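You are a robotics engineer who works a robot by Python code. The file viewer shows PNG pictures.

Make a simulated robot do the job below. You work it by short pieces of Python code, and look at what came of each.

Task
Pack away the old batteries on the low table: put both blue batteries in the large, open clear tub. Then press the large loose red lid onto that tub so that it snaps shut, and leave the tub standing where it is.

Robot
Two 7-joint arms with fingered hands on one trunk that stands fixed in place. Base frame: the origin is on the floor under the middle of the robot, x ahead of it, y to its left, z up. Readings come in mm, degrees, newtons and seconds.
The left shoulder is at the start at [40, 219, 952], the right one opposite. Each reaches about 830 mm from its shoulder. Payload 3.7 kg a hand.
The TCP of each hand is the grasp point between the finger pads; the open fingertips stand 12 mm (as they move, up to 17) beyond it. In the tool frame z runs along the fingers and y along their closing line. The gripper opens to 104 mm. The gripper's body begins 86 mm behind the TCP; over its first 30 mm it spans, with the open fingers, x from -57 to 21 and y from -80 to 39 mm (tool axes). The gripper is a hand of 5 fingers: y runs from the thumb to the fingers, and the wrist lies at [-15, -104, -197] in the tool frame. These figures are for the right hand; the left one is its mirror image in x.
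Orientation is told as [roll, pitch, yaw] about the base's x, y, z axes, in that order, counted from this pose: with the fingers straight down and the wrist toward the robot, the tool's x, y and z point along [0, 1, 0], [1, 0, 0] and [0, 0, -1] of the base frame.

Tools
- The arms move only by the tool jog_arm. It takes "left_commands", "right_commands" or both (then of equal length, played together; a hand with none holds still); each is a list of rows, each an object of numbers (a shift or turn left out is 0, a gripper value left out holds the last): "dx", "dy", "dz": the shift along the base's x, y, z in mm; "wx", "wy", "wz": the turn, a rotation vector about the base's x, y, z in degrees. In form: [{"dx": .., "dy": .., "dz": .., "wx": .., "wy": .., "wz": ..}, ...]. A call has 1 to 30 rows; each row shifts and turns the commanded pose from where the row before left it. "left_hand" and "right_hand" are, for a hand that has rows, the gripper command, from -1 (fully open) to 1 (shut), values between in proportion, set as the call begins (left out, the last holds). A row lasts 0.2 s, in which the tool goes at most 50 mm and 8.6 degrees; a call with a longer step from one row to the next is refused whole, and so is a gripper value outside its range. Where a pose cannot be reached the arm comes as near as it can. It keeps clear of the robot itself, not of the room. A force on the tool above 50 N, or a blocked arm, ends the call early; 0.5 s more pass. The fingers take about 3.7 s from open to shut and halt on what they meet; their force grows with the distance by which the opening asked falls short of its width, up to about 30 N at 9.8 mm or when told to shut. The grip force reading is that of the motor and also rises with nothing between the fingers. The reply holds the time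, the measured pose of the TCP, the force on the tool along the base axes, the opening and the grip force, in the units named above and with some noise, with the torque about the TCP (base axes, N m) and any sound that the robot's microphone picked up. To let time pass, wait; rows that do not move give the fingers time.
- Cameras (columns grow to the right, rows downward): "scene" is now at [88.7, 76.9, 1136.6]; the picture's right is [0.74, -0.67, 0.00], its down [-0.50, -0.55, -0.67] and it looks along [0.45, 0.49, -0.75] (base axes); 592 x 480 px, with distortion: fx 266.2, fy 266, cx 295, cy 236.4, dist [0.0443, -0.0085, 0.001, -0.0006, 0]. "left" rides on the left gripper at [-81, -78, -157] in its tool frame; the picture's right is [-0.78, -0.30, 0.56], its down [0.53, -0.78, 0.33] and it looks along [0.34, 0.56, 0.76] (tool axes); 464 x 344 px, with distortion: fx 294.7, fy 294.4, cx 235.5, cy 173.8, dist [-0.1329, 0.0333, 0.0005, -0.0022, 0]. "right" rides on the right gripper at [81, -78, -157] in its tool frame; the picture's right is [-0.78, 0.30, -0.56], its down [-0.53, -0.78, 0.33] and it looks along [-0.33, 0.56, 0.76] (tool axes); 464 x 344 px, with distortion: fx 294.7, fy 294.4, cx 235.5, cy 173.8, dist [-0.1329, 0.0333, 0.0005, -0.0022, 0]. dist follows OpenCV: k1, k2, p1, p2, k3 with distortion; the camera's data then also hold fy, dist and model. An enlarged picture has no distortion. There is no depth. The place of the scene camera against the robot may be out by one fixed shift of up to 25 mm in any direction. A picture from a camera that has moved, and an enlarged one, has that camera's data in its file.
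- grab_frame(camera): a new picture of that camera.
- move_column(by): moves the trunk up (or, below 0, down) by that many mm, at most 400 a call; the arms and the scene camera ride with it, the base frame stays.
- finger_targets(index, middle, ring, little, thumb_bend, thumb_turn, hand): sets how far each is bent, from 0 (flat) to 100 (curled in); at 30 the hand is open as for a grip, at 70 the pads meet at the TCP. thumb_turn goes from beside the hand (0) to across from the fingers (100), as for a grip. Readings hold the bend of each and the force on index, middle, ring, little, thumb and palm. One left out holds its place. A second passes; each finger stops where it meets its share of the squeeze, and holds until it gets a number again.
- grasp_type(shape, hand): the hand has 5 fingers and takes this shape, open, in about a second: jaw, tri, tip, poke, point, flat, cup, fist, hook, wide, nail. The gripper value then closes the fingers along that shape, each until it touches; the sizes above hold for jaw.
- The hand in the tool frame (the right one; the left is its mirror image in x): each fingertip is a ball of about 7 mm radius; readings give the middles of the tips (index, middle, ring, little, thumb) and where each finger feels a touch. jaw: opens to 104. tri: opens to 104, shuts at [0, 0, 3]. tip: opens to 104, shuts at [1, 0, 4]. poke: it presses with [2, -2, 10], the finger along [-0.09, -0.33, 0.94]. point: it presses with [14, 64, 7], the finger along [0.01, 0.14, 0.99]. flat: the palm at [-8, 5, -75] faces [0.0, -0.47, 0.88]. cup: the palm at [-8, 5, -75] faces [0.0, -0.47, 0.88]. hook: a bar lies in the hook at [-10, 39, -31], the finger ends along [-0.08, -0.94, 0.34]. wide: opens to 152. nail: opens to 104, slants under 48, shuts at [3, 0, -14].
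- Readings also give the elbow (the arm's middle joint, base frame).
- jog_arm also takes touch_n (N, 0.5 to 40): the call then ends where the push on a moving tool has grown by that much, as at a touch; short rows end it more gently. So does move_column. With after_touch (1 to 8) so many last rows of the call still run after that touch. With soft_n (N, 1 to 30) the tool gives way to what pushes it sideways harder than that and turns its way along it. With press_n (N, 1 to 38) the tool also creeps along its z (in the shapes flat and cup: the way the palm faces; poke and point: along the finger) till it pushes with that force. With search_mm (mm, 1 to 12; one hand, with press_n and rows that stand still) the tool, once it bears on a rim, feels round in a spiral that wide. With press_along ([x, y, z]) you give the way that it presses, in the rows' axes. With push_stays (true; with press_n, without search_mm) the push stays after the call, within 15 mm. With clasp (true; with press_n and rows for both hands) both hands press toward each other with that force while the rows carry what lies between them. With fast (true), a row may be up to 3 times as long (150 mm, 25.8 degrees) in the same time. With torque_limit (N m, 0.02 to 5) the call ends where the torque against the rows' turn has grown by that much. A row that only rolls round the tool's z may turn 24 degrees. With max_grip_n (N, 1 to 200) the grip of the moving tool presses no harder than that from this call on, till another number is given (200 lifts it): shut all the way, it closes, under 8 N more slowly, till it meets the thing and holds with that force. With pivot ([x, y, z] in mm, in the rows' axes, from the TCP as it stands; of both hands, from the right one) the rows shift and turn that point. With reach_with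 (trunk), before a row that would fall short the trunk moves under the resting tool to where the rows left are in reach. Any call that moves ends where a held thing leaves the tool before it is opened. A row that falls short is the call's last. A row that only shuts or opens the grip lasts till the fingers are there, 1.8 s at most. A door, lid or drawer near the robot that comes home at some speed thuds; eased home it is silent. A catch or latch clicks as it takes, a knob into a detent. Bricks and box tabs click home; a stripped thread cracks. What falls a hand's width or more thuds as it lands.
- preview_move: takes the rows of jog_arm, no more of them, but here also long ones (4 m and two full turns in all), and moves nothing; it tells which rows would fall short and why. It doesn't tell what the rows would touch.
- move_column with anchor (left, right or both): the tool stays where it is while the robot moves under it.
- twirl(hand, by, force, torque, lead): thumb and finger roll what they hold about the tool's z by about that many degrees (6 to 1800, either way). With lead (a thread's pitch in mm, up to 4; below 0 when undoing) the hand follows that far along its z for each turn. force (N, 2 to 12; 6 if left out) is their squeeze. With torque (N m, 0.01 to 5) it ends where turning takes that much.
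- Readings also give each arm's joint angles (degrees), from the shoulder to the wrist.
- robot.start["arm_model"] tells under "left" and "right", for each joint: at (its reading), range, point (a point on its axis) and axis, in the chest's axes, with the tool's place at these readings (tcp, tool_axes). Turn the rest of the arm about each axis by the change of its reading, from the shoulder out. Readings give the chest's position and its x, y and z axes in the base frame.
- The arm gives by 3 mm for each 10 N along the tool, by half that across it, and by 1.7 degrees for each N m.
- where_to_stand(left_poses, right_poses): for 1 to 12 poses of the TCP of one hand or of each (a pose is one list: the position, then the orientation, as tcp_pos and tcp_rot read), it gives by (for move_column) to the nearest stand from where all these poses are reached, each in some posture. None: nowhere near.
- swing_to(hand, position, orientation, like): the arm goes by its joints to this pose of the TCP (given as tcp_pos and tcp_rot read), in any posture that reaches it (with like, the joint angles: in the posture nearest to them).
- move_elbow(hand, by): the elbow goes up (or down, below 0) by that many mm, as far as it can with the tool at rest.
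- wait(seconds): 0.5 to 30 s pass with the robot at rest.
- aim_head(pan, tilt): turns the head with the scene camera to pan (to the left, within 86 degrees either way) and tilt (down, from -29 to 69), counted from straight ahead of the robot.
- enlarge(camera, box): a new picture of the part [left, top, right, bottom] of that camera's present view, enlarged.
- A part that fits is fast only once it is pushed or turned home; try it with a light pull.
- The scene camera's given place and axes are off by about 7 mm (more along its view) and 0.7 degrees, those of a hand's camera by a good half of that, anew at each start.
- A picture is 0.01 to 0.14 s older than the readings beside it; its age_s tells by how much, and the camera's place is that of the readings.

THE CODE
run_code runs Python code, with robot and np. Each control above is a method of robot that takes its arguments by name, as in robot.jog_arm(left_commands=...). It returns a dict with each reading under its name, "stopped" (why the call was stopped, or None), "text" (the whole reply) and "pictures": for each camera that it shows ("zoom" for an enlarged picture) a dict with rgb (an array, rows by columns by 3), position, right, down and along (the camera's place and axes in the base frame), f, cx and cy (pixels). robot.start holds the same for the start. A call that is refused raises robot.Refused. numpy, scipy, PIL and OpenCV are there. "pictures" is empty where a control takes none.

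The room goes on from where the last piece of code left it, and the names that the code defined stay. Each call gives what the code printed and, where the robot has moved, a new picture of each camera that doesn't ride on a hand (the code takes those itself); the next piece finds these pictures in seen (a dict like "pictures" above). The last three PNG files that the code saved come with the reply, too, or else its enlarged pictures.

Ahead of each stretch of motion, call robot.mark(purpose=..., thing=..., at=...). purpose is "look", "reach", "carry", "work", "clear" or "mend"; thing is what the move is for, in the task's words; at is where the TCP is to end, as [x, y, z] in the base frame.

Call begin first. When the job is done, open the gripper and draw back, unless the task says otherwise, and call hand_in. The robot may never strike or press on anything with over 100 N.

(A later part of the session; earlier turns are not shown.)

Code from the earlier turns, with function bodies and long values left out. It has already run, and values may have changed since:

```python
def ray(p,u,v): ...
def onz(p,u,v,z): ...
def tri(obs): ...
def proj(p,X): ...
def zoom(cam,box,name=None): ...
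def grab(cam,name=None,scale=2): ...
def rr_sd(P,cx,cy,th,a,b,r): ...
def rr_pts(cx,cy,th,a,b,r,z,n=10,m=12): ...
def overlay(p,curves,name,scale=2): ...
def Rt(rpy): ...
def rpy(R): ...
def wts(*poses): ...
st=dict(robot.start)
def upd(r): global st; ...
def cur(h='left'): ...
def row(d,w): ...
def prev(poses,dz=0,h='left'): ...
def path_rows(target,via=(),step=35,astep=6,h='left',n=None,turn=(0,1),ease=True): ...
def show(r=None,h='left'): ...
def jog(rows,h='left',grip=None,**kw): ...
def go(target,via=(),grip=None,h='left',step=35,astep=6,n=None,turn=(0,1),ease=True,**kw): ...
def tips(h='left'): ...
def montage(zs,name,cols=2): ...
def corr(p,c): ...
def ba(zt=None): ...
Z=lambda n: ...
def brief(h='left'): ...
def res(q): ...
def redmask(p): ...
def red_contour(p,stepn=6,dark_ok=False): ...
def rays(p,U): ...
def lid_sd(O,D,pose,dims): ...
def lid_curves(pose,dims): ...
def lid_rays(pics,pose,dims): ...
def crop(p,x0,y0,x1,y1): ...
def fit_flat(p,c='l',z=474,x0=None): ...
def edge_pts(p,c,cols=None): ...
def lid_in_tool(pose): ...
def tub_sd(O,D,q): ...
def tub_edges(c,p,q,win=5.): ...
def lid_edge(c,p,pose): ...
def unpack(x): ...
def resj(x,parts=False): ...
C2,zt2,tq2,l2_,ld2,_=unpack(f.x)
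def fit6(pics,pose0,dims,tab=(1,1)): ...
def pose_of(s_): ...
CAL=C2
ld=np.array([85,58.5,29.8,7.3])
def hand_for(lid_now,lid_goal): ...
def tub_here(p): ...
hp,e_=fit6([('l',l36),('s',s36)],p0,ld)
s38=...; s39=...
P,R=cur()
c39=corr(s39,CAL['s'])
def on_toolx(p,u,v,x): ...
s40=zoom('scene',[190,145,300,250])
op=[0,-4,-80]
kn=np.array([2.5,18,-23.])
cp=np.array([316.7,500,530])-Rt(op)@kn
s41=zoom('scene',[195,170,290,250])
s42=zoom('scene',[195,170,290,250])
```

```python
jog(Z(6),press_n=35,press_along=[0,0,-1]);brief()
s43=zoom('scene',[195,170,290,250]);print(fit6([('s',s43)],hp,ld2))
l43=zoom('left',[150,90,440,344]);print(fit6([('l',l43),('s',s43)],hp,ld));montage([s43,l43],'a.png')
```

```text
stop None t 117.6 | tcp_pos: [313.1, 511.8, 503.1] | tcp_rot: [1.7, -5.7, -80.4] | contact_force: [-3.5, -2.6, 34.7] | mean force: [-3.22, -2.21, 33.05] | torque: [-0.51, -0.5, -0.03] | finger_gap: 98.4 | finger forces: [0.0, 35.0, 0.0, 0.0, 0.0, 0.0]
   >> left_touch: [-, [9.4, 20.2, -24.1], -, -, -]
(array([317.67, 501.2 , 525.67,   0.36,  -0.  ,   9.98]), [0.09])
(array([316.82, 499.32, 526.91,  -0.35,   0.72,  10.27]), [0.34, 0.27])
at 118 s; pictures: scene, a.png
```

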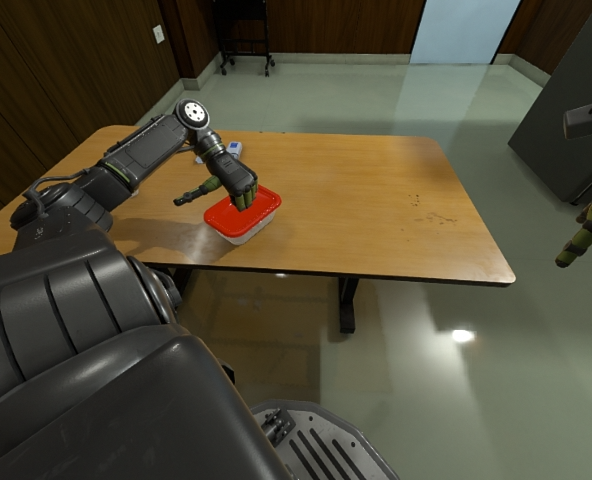

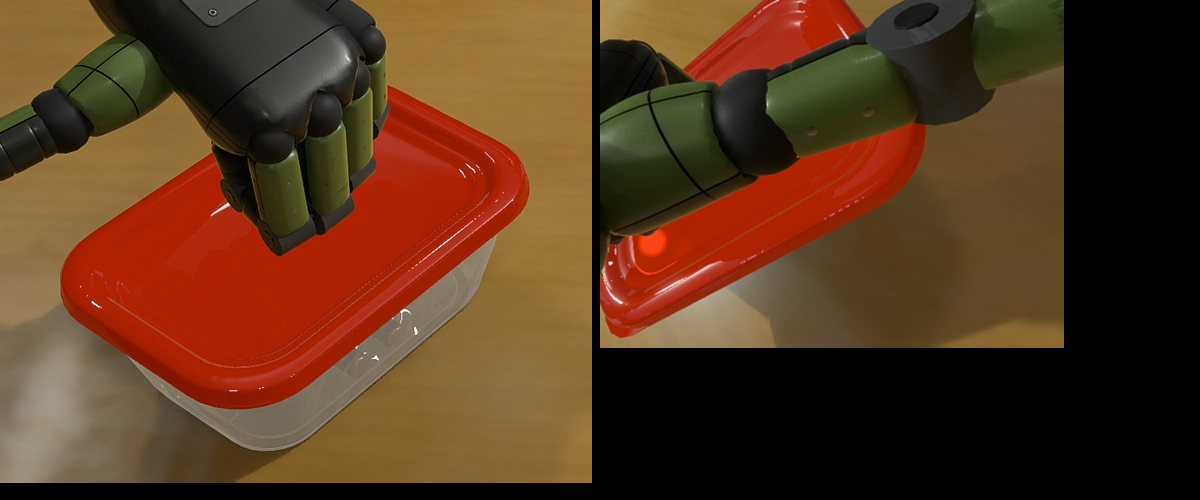

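```python
P,R=cur()
robot.mark(purpose='clear',thing='large red lid',at=[P[0],P[1],650])
go([P[0],P[1],650,0,0,-60],step=24,turn=(0.25,1));brief()
upd(robot.grasp_type(shape='jaw',hand='left'));brief()
s44=zoom('scene',[195,170,290,250]);print('now',fit6([('s',s44)],hp,ld2),'before press',fit6([('s',s38)],hp,ld2))
L44=grab('left');s45=zoom('scene',[215,205,280,250]);montage([s38,s44,L44,s45],'a.png')
```

```text
stop None t 119.7 | tcp_pos: [313.1, 513.0, 631.2] | tcp_rot: [-1.7, 1.4, -59.4] | contact_force: [0.2, 0.0, -0.4] | mean force: None | torque: [-0.01, 0.0, -0.04] | finger_gap: 98.5 | finger forces: [0.0, 0.0, 0.0, 0.0, 0.0, 0.1]
stop None t 120.6 | tcp_pos: [312.8, 512.5, 630.9] | tcp_rot: [-1.8, 1.3, -59.5] | contact_force: [0.4, 0.0, 0.0] | mean force: None | torque: [-0.01, -0.03, 0.0] | finger_gap: 98.4 | finger forces: [0.0, 0.1, 0.1, 0.0, 0.0, 0.0]
now (array([317.46, 501.38, 525.89,   0.47,  -0.07,   9.98]), [0.11]) before press (array([316.77, 500.47, 526.95,   0.48,  -0.09,   9.99]), [0.1])
at 121 s; pictures: scene, a.png
```

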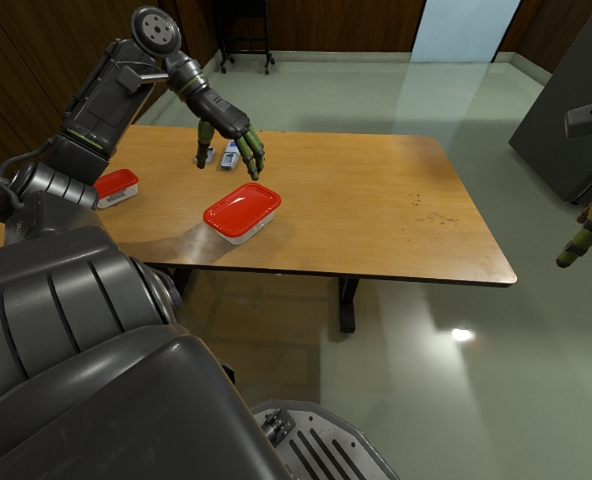

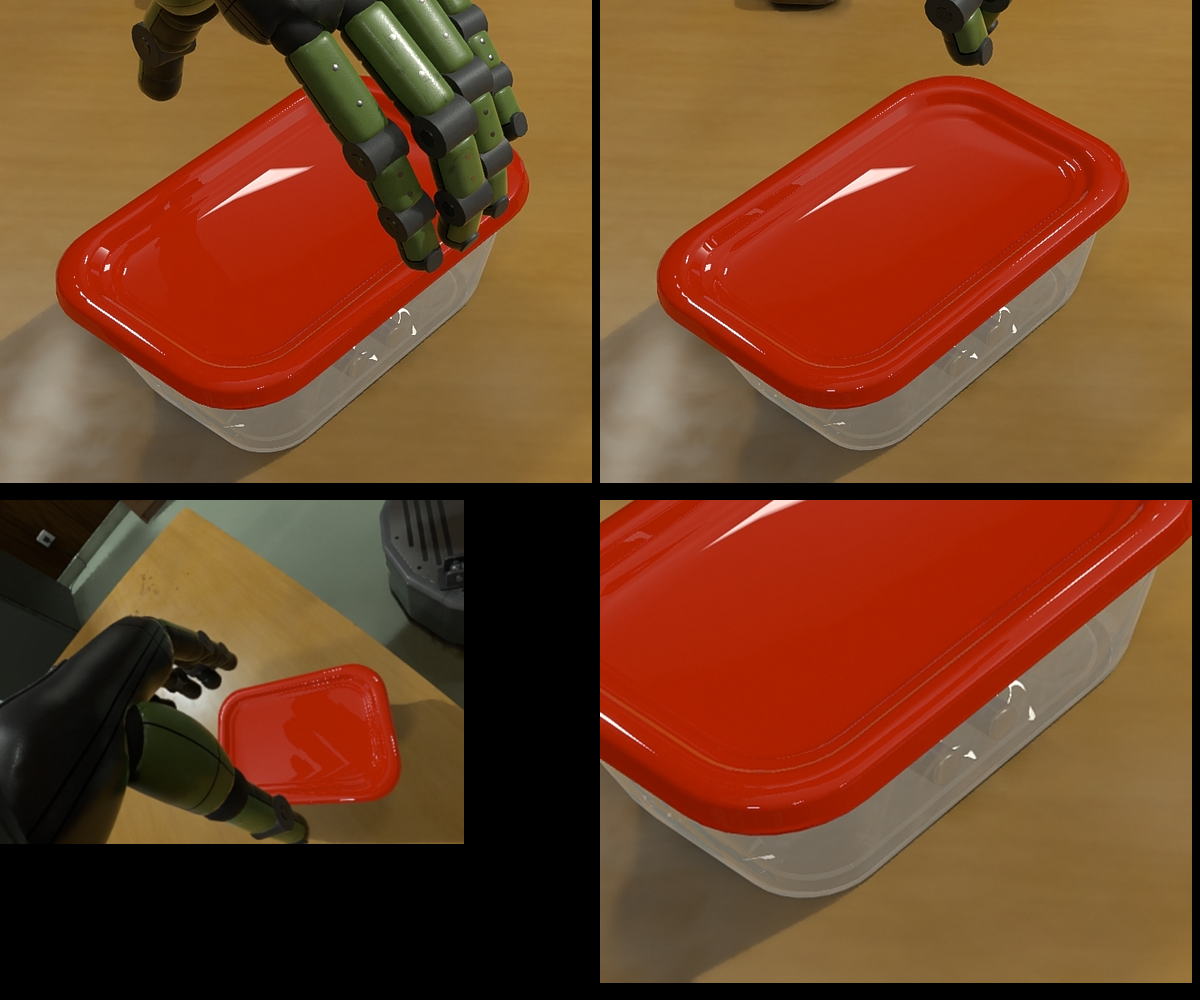

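Request:
hand_in()

```text
Handed in.
```

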